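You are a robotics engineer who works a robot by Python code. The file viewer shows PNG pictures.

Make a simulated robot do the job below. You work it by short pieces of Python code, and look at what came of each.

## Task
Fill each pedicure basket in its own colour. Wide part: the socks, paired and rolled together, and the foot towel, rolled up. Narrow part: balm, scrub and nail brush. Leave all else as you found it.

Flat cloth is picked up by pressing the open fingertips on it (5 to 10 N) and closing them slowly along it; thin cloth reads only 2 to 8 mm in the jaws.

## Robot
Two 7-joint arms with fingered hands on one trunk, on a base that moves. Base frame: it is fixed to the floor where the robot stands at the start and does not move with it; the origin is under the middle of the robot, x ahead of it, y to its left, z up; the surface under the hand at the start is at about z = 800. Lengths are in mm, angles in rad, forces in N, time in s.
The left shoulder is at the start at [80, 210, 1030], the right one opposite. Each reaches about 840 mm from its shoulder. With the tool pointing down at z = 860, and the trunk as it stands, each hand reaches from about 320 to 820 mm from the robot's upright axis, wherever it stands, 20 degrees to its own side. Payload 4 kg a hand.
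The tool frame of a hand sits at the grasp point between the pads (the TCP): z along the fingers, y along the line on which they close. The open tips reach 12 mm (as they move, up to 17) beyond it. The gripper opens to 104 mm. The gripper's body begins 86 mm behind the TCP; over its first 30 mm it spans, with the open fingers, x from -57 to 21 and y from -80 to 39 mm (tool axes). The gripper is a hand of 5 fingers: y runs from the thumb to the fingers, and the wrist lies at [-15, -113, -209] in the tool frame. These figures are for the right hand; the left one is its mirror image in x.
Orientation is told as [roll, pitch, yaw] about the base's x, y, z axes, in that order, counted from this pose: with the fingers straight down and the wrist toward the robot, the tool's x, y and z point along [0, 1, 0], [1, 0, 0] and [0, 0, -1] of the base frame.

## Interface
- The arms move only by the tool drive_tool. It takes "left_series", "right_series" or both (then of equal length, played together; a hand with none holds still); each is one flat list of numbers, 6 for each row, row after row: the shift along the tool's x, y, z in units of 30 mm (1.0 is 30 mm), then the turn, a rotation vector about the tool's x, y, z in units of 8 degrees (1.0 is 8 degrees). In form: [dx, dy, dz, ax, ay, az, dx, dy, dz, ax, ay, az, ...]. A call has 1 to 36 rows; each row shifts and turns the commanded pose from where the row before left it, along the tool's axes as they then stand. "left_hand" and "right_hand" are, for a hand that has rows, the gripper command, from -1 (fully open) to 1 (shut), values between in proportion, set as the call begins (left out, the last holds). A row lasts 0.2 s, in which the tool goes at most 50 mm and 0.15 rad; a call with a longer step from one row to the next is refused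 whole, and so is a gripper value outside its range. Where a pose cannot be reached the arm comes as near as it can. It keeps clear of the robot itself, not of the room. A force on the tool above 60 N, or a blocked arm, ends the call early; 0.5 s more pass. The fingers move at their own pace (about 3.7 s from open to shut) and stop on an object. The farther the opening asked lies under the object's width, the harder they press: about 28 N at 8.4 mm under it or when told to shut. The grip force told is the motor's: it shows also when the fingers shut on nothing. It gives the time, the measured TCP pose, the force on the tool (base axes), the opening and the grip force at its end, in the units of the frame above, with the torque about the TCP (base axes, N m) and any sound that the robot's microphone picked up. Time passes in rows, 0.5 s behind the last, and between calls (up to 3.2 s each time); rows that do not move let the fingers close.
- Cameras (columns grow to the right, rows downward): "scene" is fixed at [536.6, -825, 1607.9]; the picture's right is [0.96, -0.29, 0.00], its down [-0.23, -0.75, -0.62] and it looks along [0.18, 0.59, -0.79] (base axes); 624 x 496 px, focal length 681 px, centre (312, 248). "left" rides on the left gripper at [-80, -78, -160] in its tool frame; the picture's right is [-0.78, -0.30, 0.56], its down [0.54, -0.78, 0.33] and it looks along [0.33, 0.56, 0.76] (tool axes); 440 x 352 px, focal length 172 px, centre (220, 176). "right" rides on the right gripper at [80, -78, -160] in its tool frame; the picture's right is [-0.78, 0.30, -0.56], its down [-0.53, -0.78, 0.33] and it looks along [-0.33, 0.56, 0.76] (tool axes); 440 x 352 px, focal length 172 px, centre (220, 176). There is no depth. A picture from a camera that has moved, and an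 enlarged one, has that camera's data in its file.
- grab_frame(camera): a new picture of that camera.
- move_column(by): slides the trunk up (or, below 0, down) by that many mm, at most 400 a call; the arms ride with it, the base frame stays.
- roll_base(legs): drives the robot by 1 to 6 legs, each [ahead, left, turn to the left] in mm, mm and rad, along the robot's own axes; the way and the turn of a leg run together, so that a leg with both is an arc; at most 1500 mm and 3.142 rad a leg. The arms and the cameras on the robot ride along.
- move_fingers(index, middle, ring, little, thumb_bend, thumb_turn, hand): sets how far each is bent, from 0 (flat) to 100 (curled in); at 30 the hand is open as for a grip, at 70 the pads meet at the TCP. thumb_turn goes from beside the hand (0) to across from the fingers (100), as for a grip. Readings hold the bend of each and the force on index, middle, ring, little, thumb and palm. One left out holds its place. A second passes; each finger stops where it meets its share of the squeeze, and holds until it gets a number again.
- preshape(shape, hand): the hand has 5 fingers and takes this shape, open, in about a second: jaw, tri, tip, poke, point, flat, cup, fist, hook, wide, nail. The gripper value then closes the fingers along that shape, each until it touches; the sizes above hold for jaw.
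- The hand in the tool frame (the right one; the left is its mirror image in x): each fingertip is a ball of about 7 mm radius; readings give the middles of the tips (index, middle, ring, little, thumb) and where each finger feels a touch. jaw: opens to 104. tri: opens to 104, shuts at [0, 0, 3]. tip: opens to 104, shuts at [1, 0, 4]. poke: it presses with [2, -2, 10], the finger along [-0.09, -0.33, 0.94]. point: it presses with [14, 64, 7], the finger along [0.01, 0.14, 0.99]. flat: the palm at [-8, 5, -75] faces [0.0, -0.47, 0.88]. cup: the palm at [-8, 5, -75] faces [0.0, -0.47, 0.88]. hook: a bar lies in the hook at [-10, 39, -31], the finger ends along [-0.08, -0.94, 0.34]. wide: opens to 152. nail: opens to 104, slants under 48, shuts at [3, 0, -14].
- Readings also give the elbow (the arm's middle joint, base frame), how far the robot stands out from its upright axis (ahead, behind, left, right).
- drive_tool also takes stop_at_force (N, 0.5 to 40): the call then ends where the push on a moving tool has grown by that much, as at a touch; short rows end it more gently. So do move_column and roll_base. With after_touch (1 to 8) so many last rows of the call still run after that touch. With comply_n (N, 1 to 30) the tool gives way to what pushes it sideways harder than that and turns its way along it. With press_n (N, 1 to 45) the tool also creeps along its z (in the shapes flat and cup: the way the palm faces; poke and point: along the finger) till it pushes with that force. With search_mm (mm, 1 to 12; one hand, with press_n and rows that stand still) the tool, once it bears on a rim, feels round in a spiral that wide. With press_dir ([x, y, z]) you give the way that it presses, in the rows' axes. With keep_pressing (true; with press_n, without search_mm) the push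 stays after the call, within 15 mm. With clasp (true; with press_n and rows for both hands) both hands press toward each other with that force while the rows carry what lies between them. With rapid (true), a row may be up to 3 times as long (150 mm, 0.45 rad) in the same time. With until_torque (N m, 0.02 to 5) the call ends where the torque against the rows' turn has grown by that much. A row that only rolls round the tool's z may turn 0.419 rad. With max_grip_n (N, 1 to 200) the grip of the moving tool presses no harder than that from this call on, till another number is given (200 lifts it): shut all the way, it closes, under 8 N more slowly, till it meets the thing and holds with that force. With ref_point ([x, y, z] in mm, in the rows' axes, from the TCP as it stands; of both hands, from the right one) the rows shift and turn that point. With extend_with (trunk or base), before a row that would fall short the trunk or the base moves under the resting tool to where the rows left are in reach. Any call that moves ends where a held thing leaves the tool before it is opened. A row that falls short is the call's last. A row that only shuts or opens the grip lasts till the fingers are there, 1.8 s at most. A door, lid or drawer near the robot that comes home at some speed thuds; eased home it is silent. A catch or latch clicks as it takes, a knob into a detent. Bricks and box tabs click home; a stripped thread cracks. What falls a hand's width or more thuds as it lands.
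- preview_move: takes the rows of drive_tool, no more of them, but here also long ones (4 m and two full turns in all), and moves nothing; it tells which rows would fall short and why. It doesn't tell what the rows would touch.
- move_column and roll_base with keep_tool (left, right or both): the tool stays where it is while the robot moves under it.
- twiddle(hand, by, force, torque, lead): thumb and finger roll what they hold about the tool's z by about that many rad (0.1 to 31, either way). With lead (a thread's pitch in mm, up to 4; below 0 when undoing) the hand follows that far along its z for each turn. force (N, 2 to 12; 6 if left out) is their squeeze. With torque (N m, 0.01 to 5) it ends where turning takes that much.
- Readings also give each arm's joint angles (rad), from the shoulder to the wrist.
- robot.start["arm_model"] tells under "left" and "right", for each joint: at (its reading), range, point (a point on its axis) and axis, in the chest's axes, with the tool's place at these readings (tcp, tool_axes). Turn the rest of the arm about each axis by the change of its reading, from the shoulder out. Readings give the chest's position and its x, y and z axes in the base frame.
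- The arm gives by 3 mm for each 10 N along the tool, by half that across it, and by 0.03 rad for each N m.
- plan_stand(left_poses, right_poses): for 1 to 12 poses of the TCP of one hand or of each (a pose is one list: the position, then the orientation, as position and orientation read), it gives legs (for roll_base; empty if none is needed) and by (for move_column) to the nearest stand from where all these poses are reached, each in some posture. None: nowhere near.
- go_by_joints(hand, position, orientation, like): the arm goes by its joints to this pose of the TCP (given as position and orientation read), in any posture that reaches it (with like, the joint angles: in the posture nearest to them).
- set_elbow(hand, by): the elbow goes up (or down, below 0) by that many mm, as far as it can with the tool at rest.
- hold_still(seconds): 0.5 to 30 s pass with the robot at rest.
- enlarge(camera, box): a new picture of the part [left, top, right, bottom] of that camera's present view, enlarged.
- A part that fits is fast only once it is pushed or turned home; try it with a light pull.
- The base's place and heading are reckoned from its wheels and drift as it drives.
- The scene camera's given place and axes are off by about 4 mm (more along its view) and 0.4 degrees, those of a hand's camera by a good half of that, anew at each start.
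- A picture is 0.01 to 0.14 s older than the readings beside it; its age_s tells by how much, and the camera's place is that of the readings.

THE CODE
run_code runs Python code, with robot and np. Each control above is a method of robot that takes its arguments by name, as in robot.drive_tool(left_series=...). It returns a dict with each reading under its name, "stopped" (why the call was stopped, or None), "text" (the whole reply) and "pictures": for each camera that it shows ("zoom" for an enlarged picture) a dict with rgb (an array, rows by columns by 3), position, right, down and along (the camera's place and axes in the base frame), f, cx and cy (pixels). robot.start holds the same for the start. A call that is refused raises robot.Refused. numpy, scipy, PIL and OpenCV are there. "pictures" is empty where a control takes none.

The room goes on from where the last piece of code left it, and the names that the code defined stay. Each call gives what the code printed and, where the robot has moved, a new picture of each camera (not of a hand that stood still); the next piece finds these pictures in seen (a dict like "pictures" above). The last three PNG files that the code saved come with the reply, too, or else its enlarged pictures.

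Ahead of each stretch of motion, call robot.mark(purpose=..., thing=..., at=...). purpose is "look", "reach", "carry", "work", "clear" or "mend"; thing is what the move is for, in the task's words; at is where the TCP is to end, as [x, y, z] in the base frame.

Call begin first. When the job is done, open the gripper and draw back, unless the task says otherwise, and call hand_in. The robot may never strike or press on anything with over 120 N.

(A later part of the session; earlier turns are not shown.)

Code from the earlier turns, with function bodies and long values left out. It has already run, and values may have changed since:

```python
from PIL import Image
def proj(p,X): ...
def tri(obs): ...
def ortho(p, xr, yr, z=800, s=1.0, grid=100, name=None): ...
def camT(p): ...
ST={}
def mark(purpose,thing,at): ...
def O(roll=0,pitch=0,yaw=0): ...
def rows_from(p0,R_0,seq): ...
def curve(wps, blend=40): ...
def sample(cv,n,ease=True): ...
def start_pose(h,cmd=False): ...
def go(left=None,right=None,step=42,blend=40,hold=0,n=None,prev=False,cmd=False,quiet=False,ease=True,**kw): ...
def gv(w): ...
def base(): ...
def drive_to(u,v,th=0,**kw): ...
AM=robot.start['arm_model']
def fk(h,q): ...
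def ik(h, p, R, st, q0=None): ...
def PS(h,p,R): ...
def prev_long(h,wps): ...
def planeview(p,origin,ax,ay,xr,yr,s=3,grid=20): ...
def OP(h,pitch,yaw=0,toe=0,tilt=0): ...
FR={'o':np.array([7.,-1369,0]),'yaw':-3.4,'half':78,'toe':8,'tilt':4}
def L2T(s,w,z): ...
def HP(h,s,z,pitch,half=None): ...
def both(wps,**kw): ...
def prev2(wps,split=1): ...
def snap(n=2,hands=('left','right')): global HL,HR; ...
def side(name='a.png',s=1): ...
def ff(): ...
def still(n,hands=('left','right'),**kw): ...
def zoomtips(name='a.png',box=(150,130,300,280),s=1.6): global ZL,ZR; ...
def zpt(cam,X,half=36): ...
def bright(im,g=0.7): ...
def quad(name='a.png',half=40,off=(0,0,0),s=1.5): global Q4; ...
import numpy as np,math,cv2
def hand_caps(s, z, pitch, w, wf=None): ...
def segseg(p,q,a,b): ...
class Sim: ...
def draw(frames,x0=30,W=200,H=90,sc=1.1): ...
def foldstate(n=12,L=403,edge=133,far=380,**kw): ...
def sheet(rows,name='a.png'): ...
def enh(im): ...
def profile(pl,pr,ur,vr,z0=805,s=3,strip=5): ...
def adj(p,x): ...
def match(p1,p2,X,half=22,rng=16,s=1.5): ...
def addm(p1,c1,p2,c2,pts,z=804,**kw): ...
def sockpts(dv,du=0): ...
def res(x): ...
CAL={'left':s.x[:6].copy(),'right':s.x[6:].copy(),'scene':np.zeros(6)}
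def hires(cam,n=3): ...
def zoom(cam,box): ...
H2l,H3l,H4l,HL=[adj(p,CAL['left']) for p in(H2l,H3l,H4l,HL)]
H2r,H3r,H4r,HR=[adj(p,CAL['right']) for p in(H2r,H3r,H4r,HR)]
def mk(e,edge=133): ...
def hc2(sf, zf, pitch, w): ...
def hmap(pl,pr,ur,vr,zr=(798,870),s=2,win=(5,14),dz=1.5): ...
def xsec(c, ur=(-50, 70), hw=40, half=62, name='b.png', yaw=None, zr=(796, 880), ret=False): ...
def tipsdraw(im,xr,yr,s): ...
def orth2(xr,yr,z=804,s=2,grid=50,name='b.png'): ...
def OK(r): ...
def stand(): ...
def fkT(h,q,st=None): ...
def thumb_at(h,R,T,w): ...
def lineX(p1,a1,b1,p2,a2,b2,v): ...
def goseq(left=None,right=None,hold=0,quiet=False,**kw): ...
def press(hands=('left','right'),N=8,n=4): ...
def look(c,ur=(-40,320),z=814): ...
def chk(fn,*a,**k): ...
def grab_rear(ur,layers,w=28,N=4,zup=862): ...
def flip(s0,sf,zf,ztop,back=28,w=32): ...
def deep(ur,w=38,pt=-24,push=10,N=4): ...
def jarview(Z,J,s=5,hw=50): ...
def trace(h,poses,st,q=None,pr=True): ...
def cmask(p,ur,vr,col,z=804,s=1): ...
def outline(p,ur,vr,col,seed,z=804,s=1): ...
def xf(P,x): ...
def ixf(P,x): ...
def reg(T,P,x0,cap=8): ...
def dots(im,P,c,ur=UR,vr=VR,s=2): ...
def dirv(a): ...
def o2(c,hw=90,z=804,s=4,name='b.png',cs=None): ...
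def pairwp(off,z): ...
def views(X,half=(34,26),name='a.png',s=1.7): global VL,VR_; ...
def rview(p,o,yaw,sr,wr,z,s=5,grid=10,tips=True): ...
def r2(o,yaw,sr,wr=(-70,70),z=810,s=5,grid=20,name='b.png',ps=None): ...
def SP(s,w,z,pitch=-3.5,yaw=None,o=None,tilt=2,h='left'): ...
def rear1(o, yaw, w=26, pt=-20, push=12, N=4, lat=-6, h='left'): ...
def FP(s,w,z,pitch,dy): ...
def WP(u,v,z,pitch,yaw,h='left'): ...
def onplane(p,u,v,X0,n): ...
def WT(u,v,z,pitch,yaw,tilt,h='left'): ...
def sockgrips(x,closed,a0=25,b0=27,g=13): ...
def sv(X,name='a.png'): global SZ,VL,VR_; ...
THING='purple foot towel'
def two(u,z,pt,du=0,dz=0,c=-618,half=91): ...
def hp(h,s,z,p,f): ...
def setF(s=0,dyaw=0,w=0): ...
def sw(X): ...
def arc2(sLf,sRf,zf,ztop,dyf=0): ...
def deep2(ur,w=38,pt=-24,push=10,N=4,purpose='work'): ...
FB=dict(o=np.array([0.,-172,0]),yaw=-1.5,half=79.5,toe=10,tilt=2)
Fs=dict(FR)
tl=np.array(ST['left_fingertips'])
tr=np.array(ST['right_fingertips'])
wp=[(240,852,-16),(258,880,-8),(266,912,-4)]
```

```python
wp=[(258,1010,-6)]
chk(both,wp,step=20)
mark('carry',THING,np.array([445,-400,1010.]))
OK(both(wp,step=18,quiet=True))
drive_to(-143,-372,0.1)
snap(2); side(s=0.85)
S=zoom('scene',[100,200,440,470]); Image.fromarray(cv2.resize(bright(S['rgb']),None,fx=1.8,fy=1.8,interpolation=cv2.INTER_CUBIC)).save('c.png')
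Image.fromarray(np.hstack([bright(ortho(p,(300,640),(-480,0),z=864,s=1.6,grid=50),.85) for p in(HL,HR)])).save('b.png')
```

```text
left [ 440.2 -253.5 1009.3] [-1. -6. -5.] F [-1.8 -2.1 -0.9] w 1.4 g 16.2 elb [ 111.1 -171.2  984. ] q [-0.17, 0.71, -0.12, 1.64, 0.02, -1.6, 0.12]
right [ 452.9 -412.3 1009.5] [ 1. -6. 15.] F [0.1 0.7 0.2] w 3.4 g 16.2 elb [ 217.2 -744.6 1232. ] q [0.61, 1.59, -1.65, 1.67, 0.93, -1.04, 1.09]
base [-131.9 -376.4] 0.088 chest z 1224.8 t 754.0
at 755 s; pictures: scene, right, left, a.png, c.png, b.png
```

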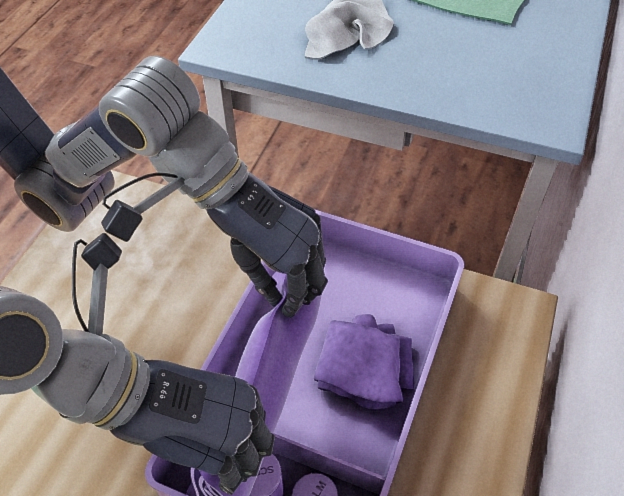

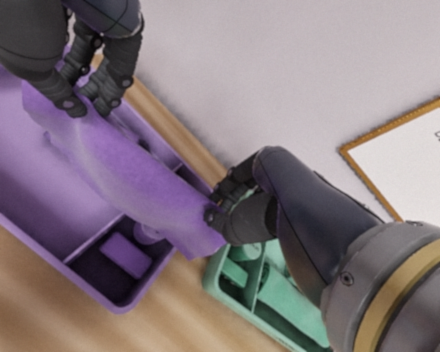

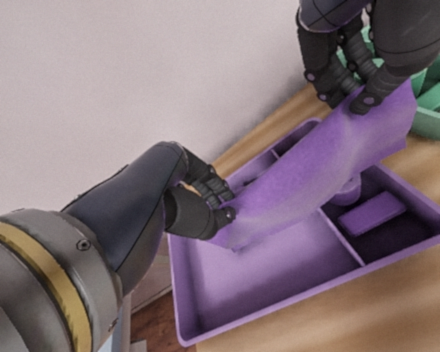

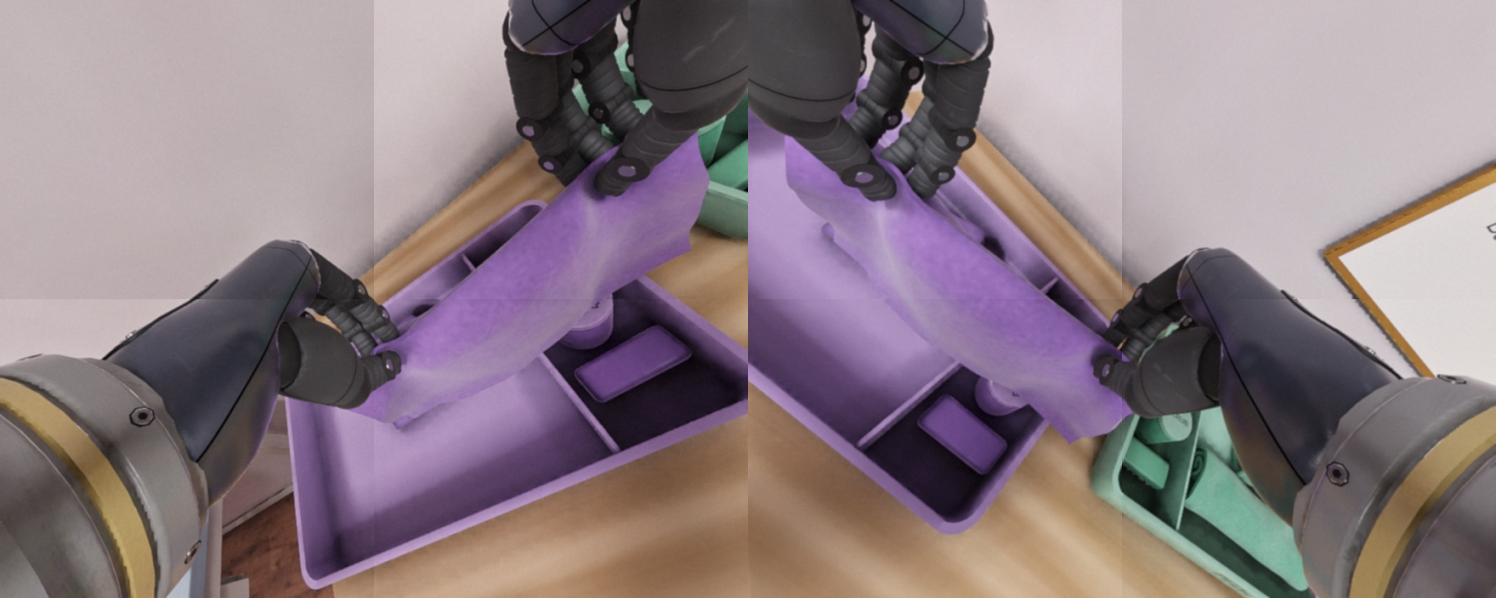

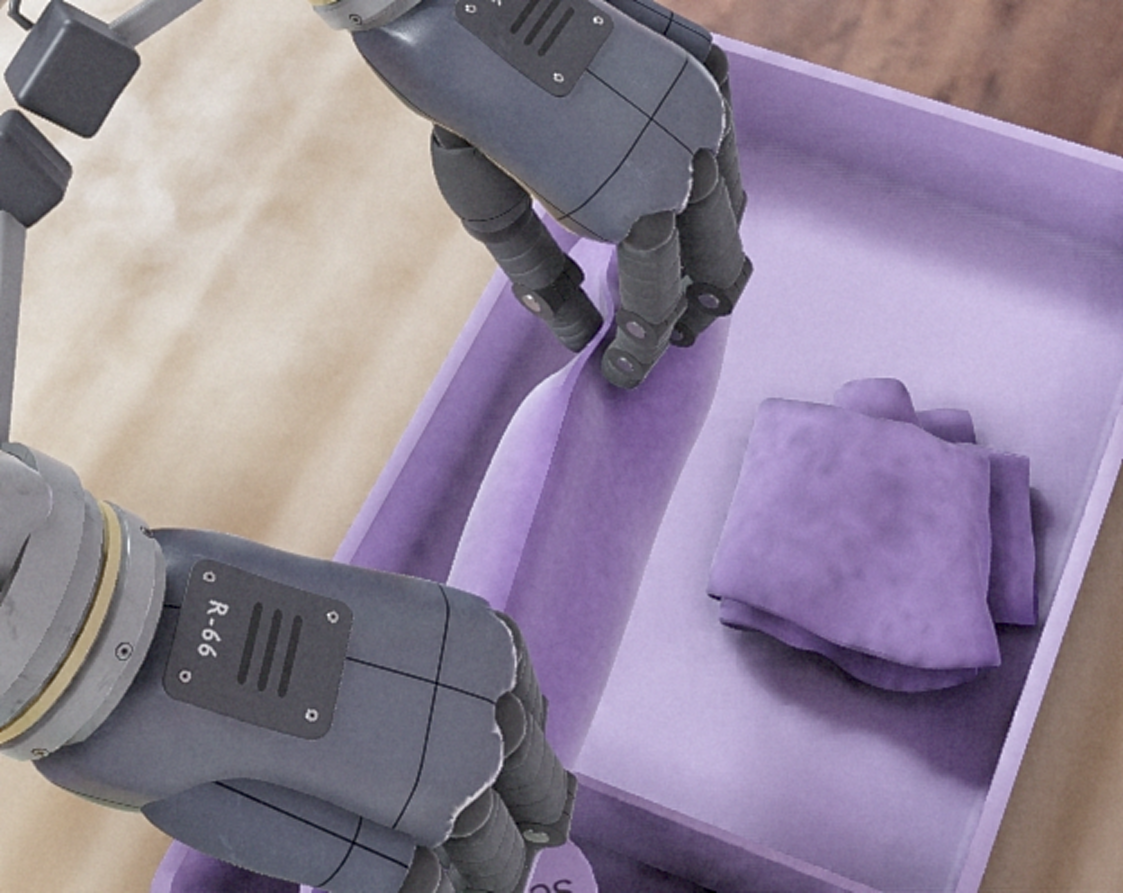

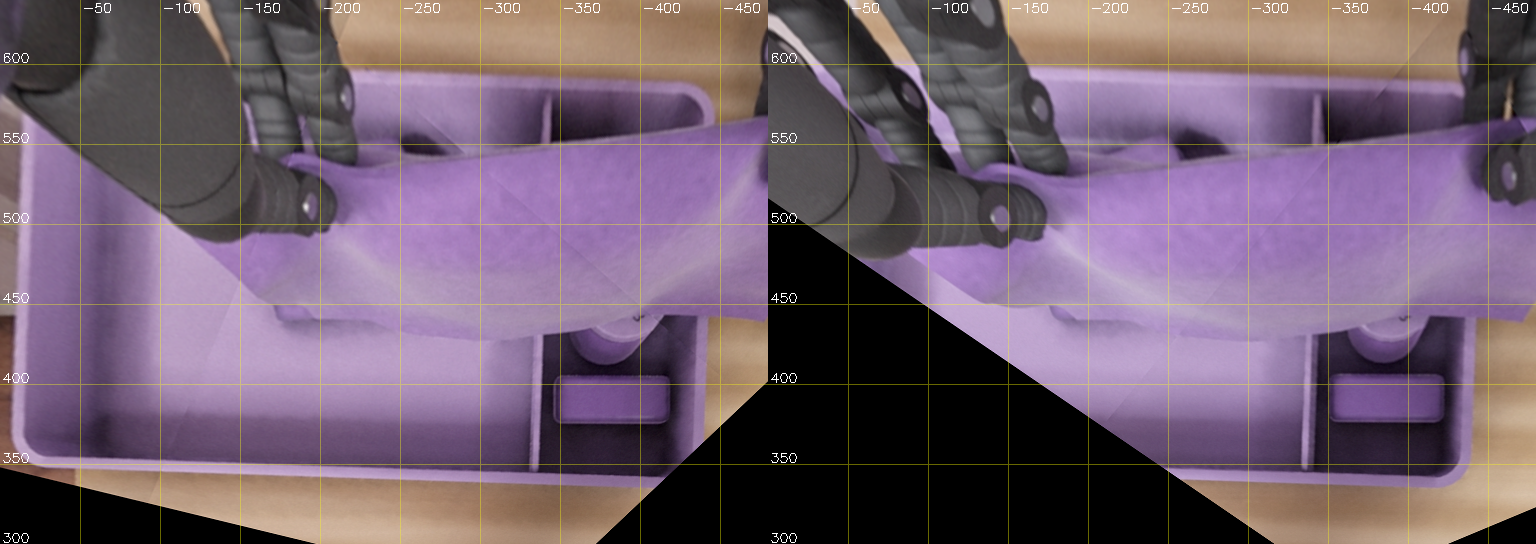

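```python
FR.update(o=np.array([0.,-162,0]),yaw=-1.7,half=79.3,toe=10,tilt=2)
print(L2T(430,0,0))
wp=[(440,1000,-5),(440,945,-2)]
chk(both,wp,step=24,blend=25)
mark('carry',THING,HP('right',440,843,22)[0])
r=both(wp,step=24,blend=25,hold=2)
S=zpt('scene',L2T(440,-115,890)+np.array([11,-6,0]),50); Image.fromarray(cv2.resize(bright(S['rgb']),None,fx=1.6,fy=1.6,interpolation=cv2.INTER_CUBIC)).save('c.png')
zoomtips(box=(0,40,320,296),s=1.7)
```

```text
[ 429.8 -174.8    0. ]
left [442.1 -94.6 944.6] [ -2.  -2. -12.] F [-0.6 -1.6 -0.8] w 1.4 g 16.1 elb [  90.8 -118.9  973. ] q [0.16, 0.65, 0.03, 1.49, 0.3, -1.52, -0.39]
right [ 438.1 -253.6  944.8] [ 2. -2.  9.] F [-0.6  0.1  1.5] w 3.4 g 16.2 elb [ 267.4 -586.1 1196. ] q [0.05, 1.47, -1.71, 1.29, 0.83, -1.18, 1.38]
base [-131.9 -376.4] 0.088 chest z 1224.5 t 757.9
at 758 s; pictures: scene, right, left, c.png, a.png
```

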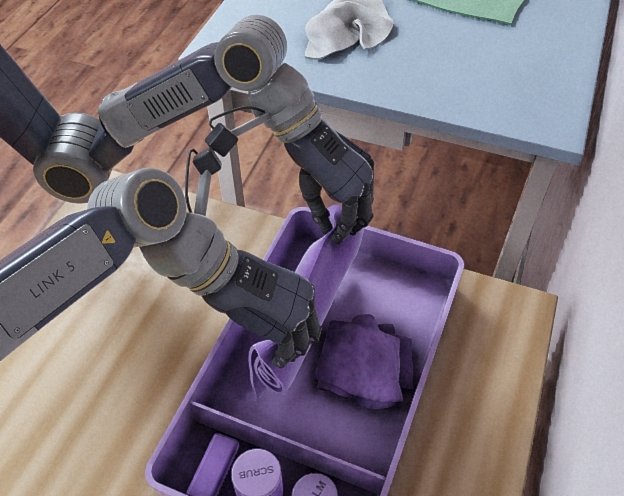

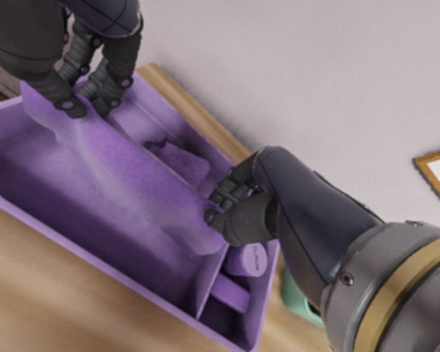

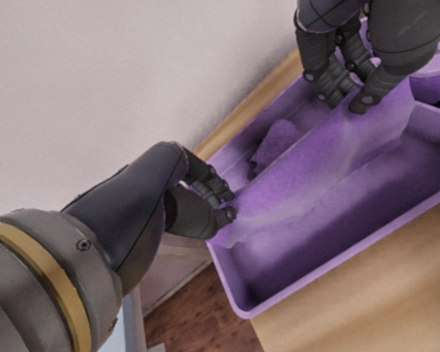

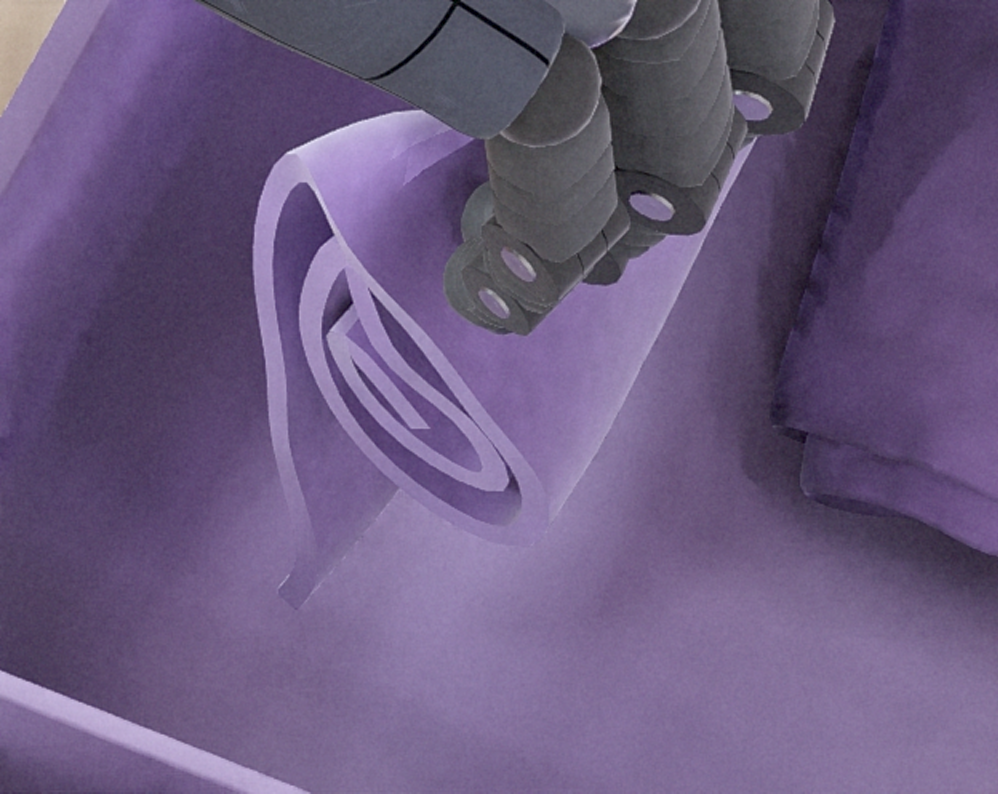

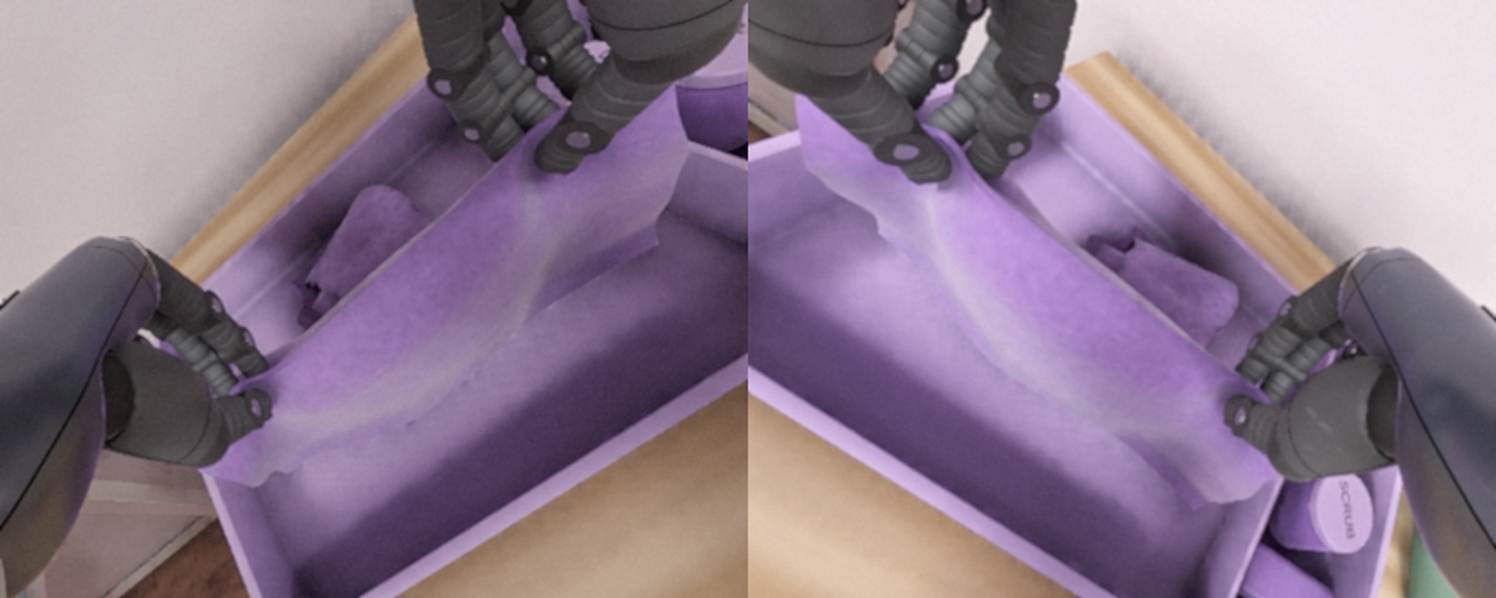

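```python
def endview(S,vp,ur=(340,500),zr=(795,975),s=4.5,name='b.png',off=np.array([-11,6,0.])):
    U,Z=np.meshgrid(np.arange(ur[0],ur[1],1/s),np.arange(zr[1],zr[0],-1/s))
    q=dict(S); q['position']=S['position']+off
    uv=proj(q,np.stack([U,np.full_like(U,vp),Z],-1)).astype(np.float32)-.5
    im=np.ascontiguousarray(bright(cv2.remap(S['rgb'].astype(np.uint8),uv[...,0],uv[...,1],cv2.INTER_CUBIC),.85))
    for u in range(ur[0]//20*20+20,ur[1],20): x=int((u-ur[0])*s); cv2.line(im,(x,0),(x,im.shape[0]),(200,200,0),1); cv2.putText(im,str(u),(x+2,12),0,.45,(255,255,255),1)
    for z in range(800,zr[1],20): y=int((zr[1]-z)*s); cv2.line(im,(0,y),(im.shape[1],y),(200,200,0),1); cv2.putText(im,str(z),(2,y-2),0,.45,(255,255,255),1)
    Image.fromarray(im).save(name)
endview(S,-303)
ZL=zoom('left',[0,40,320,296]); 
print(tri([(adj(camT(robot.grab_frame(camera='left')['pictures']['left']),CAL['left']),401,145),(adj(camT(robot.grab_frame(camera='right')['pictures']['right']),CAL['right']),192,259)]))
```

```text
(array([ 410.5, -307.7,  814.4]), [0.40073355636340313, 0.4007335563633392])
at 758 s; pictures: b.png
```

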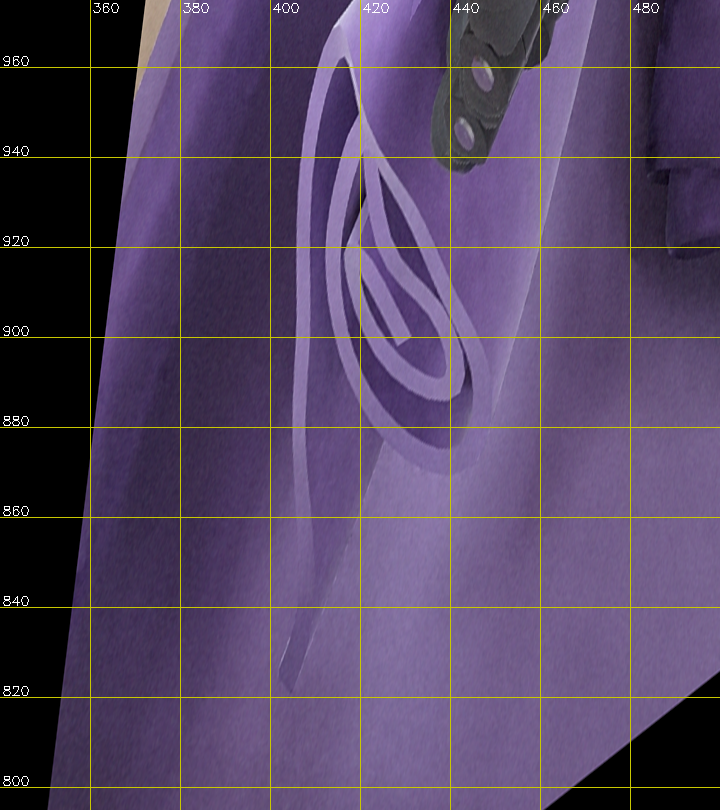

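```python
wp=[(462,940,-2),(456,925,-2),(416,917,-1),(392,897,0),(384,884,1)]
chk(both,wp,step=16,blend=8)
mark('carry',THING,HP('right',440,843,22)[0])
r=both(wp,step=15,blend=8,hold=1)
S=zpt('scene',L2T(400,-125,850)+np.array([11,-6,0]),50); Image.fromarray(cv2.resize(bright(S['rgb']),None,fx=1.4,fy=1.4,interpolation=cv2.INTER_CUBIC)).save('c.png')
endview(S,-305,zr=(795,930))
```

```text
left [385.5 -94.1 883.8] [ -2.   1. -12.] F [-1.6 -1.5  0.2] w 1.4 g 16.0 elb [  34.2 -130.   943. ] q [0.19, 0.43, 0.04, 1.61, 0.31, -1.49, -0.44]
right [ 380.8 -253.2  884.1] [2. 1. 8.] F [-1.   1.   0.7] w 3.4 g 15.9 elb [ 261.8 -585.3 1161. ] q [0.05, 1.35, -1.77, 1.38, 0.74, -1.21, 1.53]
base [-131.9 -376.4] 0.088 chest z 1224.2 t 760.6
at 761 s; pictures: scene, right, left, c.png, b.png
```

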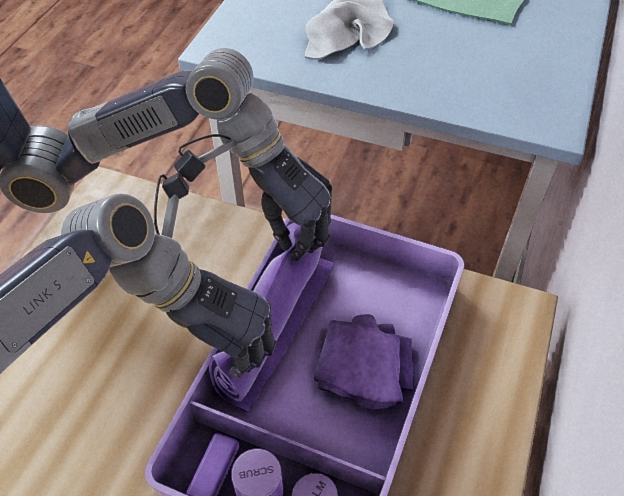

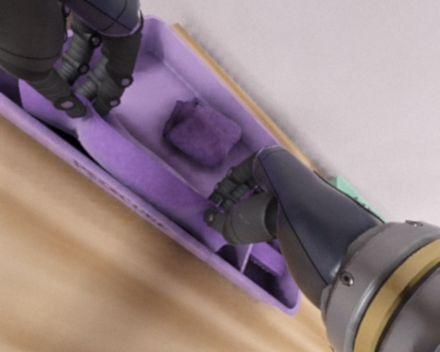

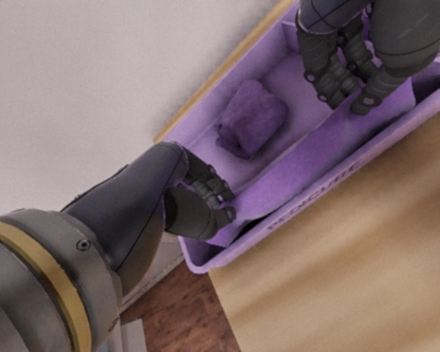

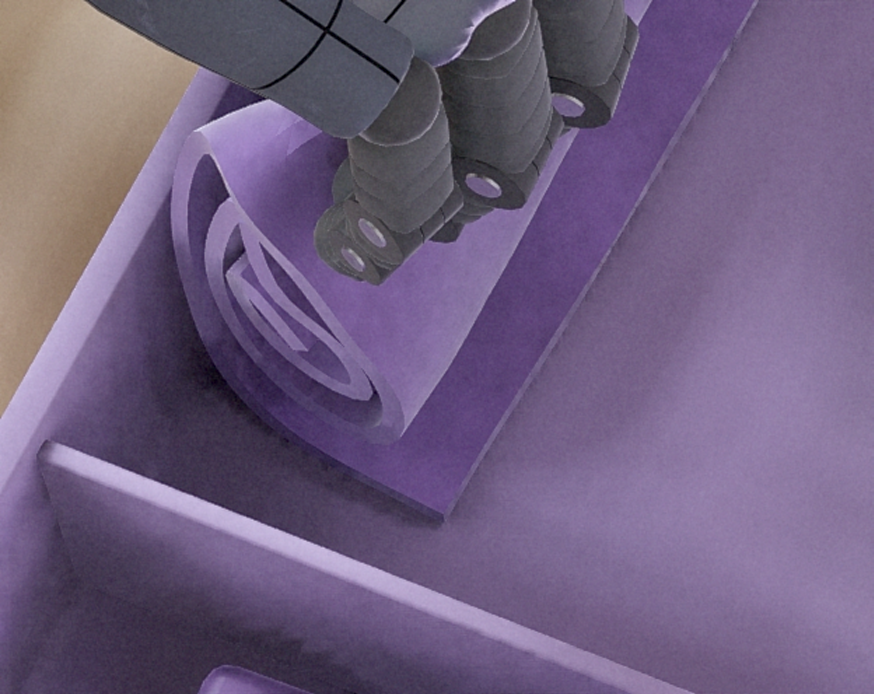

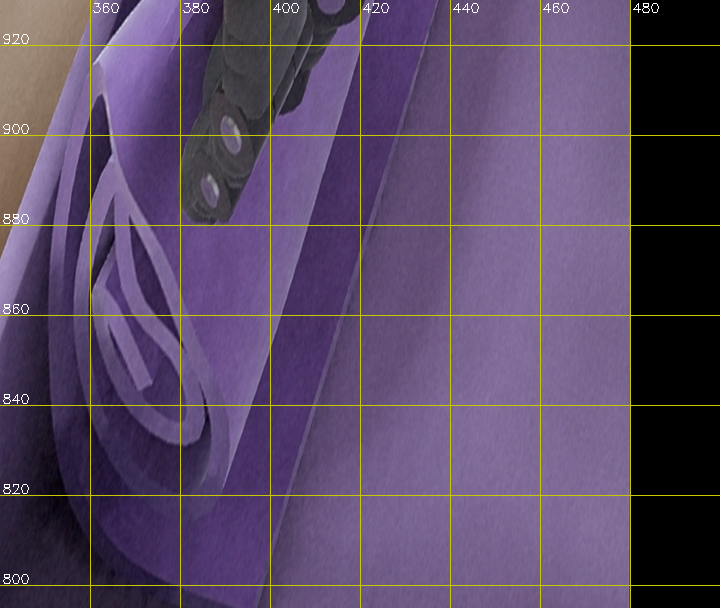

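```python
wp=[(389,874,5),(408,868,13),(427,856,19),(439,842,22)]
chk(both,wp,step=14,blend=8)
mark('carry',THING,HP('right',*wp[-1])[0])
r=both(wp,step=14,blend=8,hold=1)
S=zpt('scene',L2T(410,-125,835)+np.array([11,-6,0]),50); Image.fromarray(cv2.resize(bright(S['rgb']),None,fx=1.4,fy=1.4,interpolation=cv2.INTER_CUBIC)).save('c.png')
endview(S,-308,zr=(790,900))
zoomtips(box=(0,40,320,296),s=1.5)
```

```text
left [442.2 -96.3 843.4] [ -6.  21. -12.] F [-2.4 -0.4  2.9] w 1.3 g 15.9 elb [ 131.6 -113.4 1006. ] q [0.13, 0.82, -0.02, 0.93, 0.2, -1.53, -0.36]
right [ 436.3 -254.4  841.9] [ 6. 21.  9.] F [1.1 0.8 0.7] w 1.8 g 16.1 elb [ 254.4 -547.1 1137. ] q [-0.09, 1.27, -1.57, 0.76, 1.21, -1.1, 0.9]
base [-131.9 -376.4] 0.088 chest z 1224.8 t 763.6
at 764 s; pictures: scene, right, left, c.png, b.png, a.png
```

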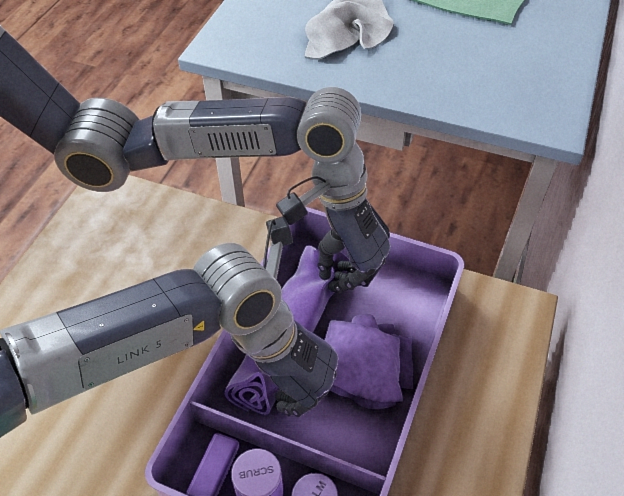

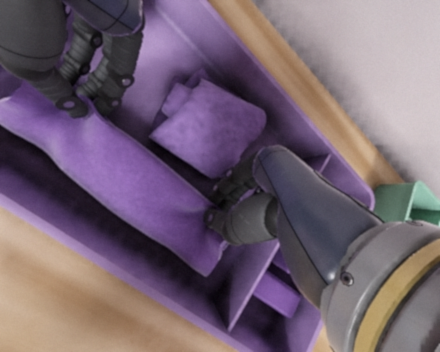

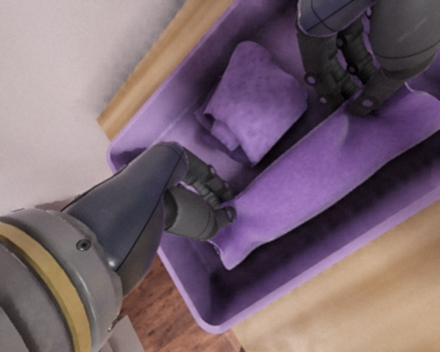

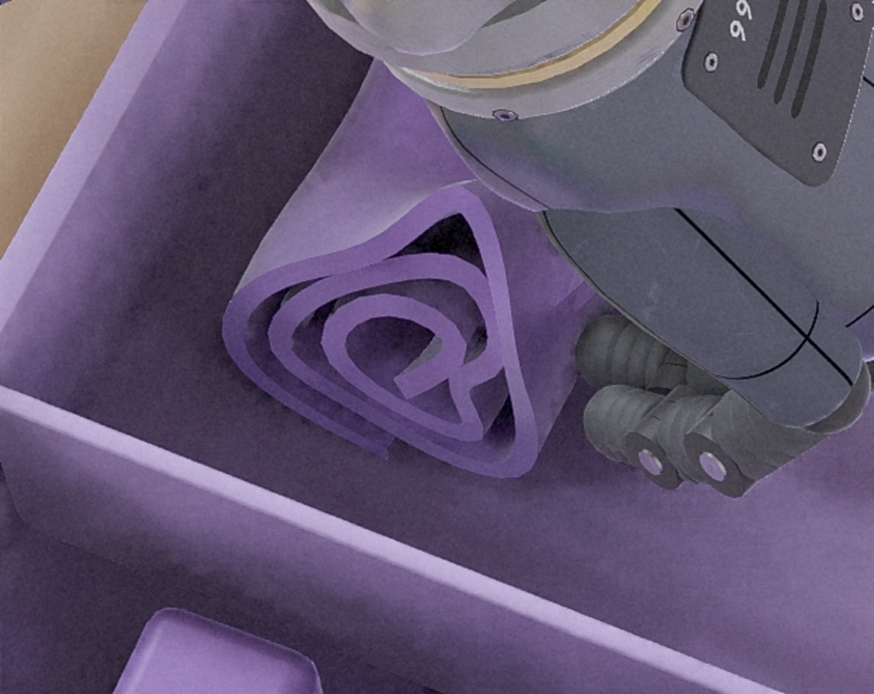

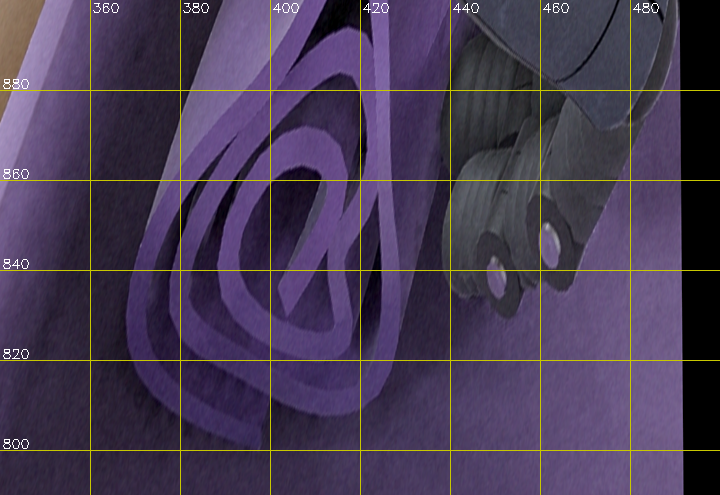

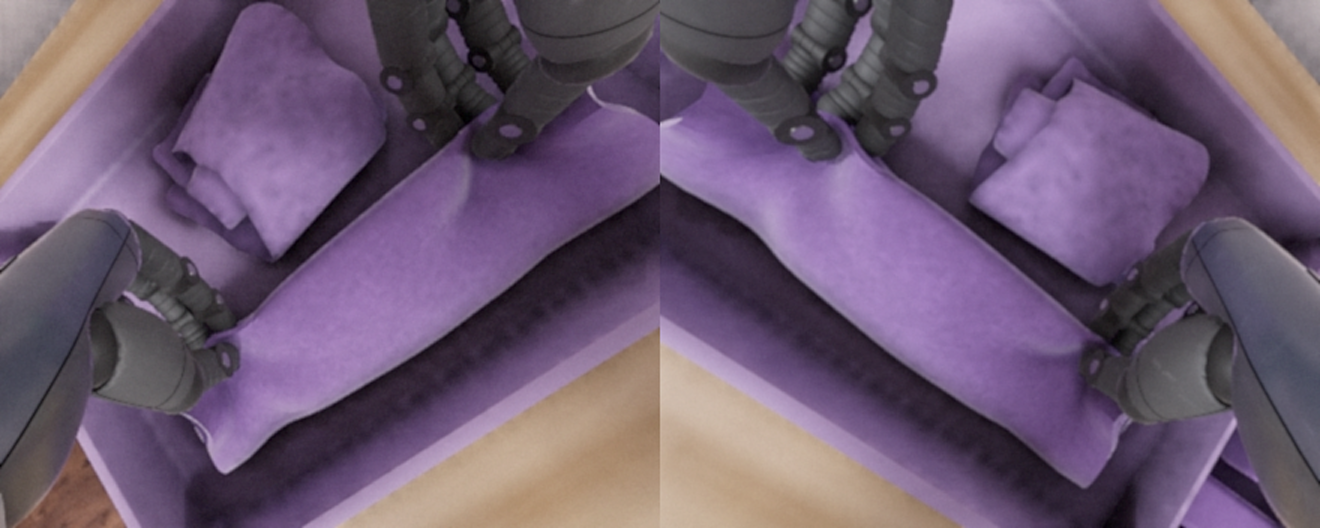

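```python
OK(both([(447,839,21)],n=2,ease=False,quiet=True))
mark('clear',THING,HP('right',440,930,4)[0])
r=both([(449,841,21)],n=1,hold=3,left_hand=gv(26),right_hand=gv(26),quiet=True)
r=both([(459,864,17),(458,900,10),(435,940,2)],step=20,blend=12,hold=2)
S=zpt('scene',L2T(410,-125,835)+np.array([11,-6,0]),50); Image.fromarray(cv2.resize(bright(S['rgb']),None,fx=1.4,fy=1.4,interpolation=cv2.INTER_CUBIC)).save('c.png')
zoomtips(box=(0,40,320,296),s=1.5)
```

```text
left [436.8 -96.  939.6] [ -2.   2. -12.] F [-2.  -1.4 -0.1] w 25.9 g 0.1 elb [  98.8 -117.9  979. ] q [0.15, 0.68, 0.02, 1.45, 0.27, -1.58, -0.38]
right [ 432.8 -254.1  940.4] [2. 2. 8.] F [-0.2  1.7  1.3] w 25.8 g 0.0 elb [ 267.6 -584.7 1196. ] q [0.05, 1.47, -1.69, 1.25, 0.91, -1.19, 1.34]
base [-131.9 -376.4] 0.088 chest z 1224.8 t 768.1
at 768 s; pictures: scene, right, left, c.png, a.png
```

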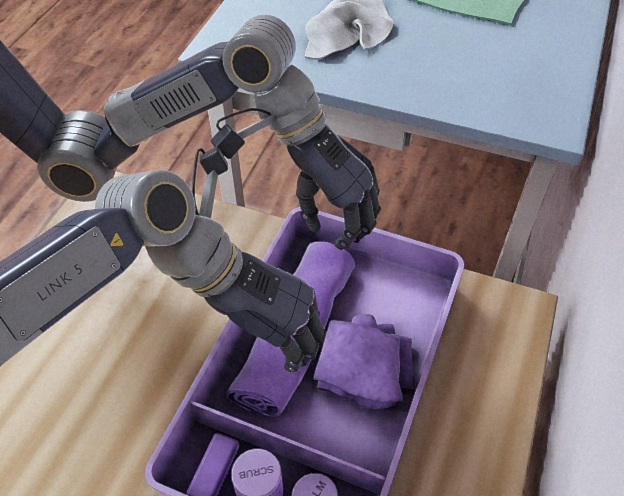

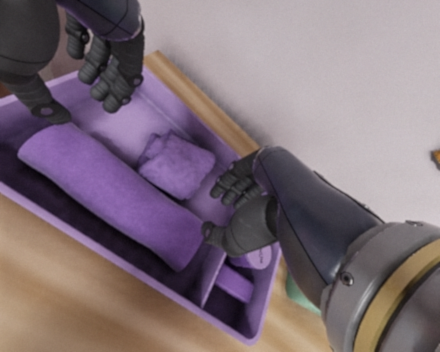

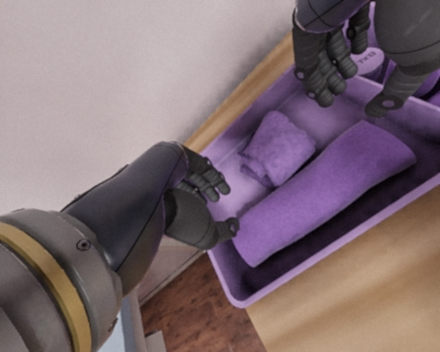

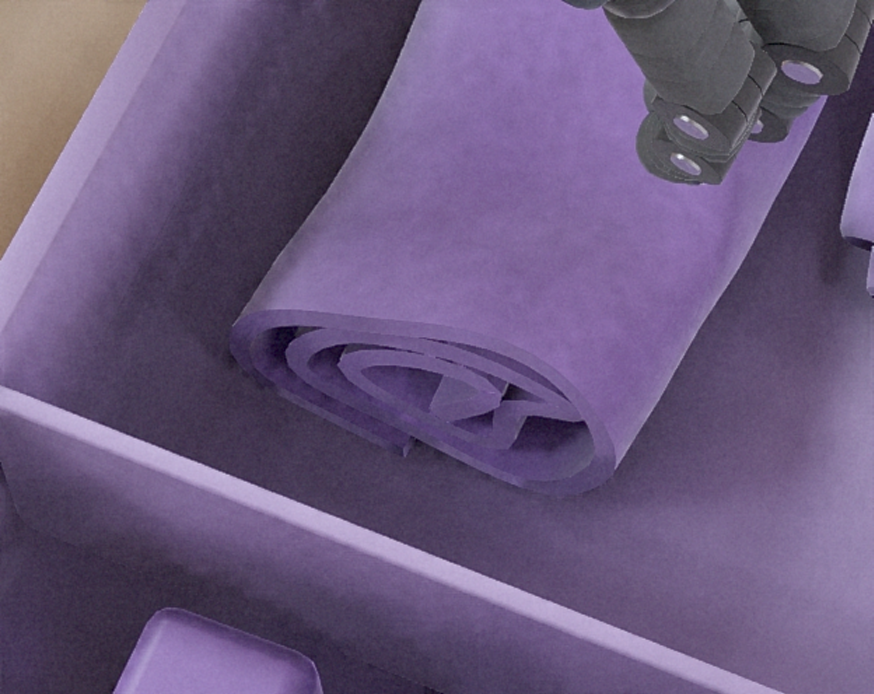

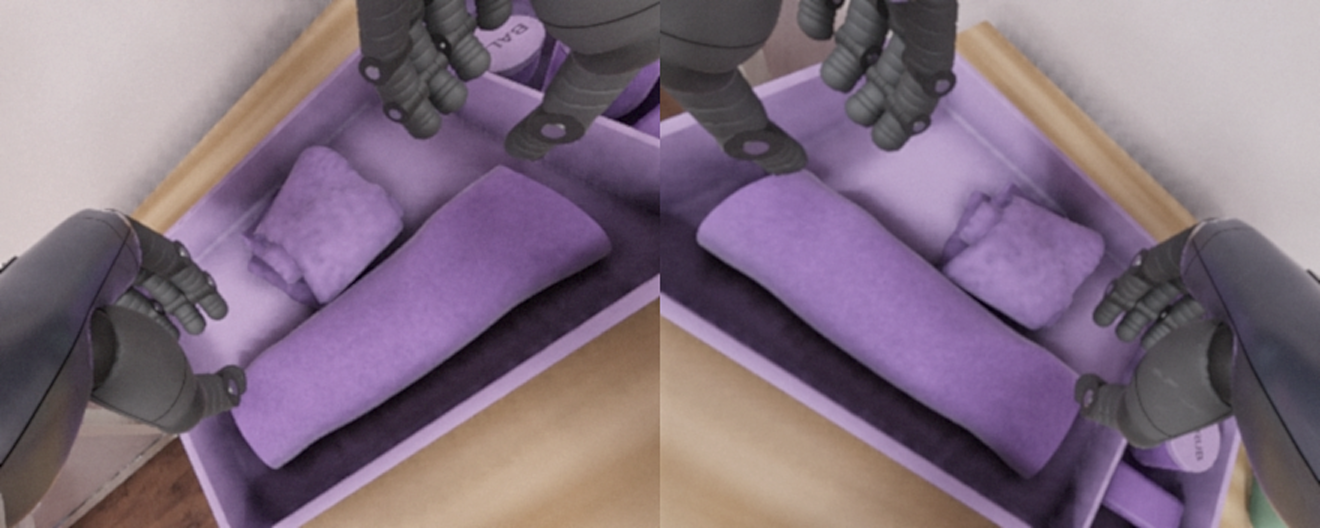

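```python
X=np.array([520,-185,820.])
views(X,half=(42,42),s=1.9)
S=zpt('scene',X+np.array([11,-6,0]),56); Image.fromarray(cv2.resize(bright(S['rgb']),None,fx=1.6,fy=1.6,interpolation=cv2.INTER_CUBIC)).save('c.png')
xsec(X,ur=(-75,75),hw=45,half=50,name='b.png',zr=(796,870),yaw=3)
```

```text
at 768 s; pictures: a.png, c.png, b.png
```

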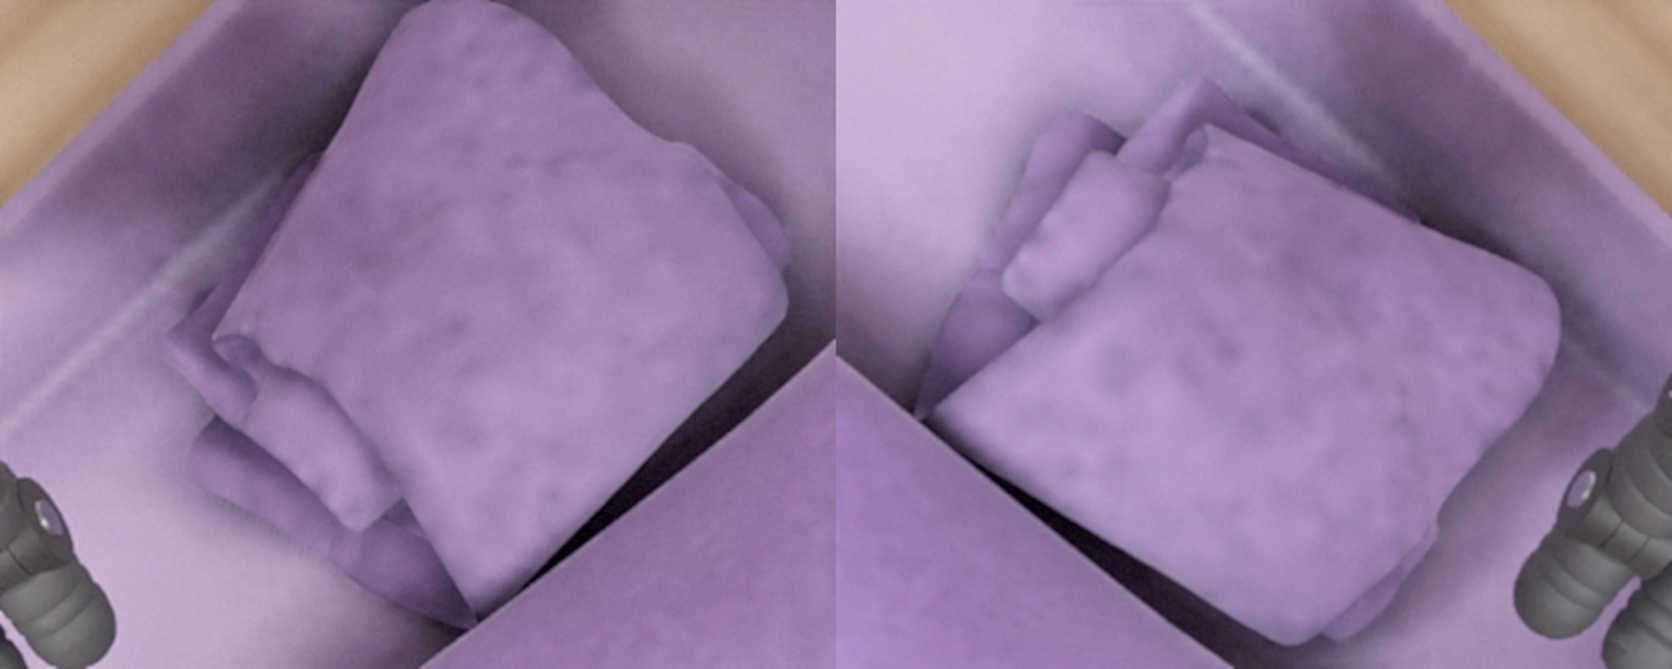

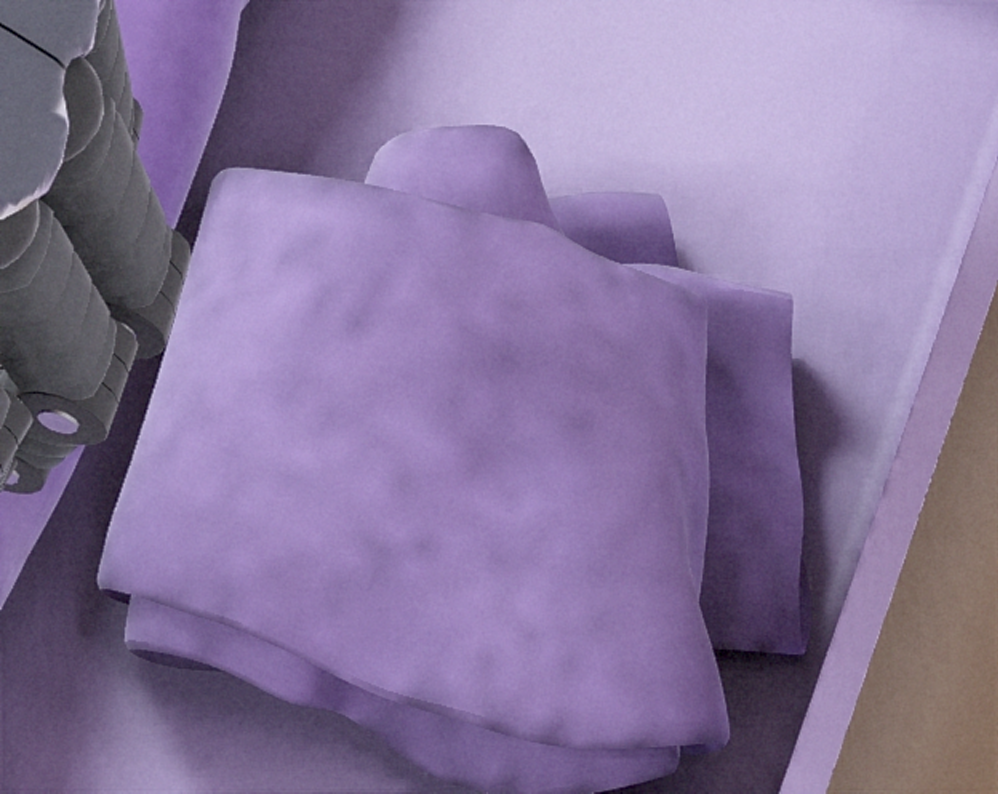

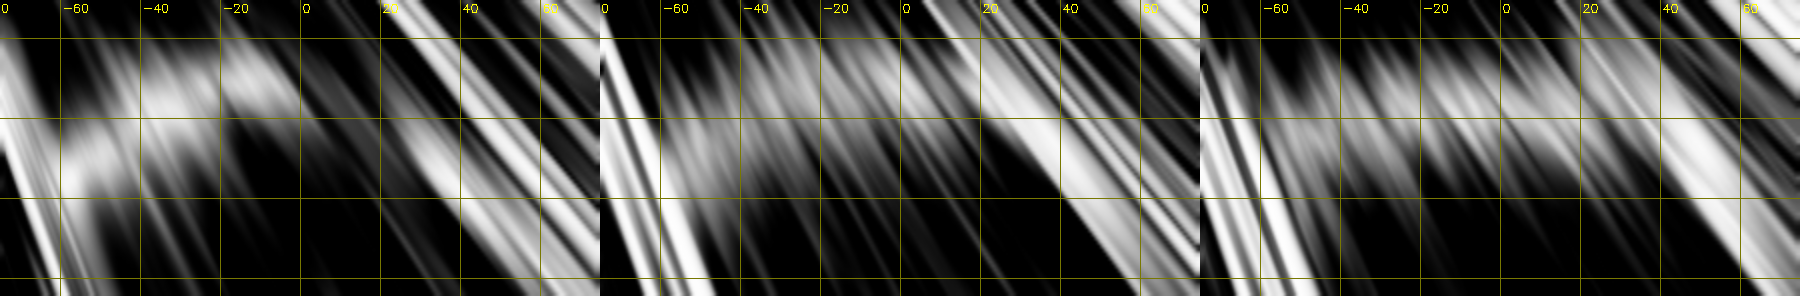

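```python
wl=[WT(390,-100,990,-2,-10,2),WT(270,-130,1020,-10,-6,2)]
wr=[WT(385,-300,995,-2,6,2,'right'),WT(280,-540,1030,-10,-4,2,'right')]
chk(go,left=wl,right=wr,step=30,blend=40)
mark('clear','pedicure baskets',wr[-1][0])
r=go(left=wl,right=wr,step=28,blend=40,hold=2,left_hand=-1,right_hand=-1)
snap(2); side(s=0.9)
```

```text
left [ 270.4 -131.5 1020.1] [ -2. -10.  -6.] F [ 0.3 -1.9  0.5] w 97.6 g 0.0 elb [   6.1 -140.9  934. ] q [0.16, 0.33, 0.09, 2.32, 0.34, -1.87, -0.21]
right [ 281.5 -540.6 1030.2] [  2. -10.  -3.] F [-0.5  0.3  1.4] w 102.4 g 0.1 elb [  93.6 -848.1 1263. ] q [1.16, 1.69, -1.66, 2.45, 0.75, -1.34, 1.61]
base [-131.9 -376.4] 0.088 chest z 1224.4 t 772.3
at 774 s; pictures: scene, right, left, a.png
```

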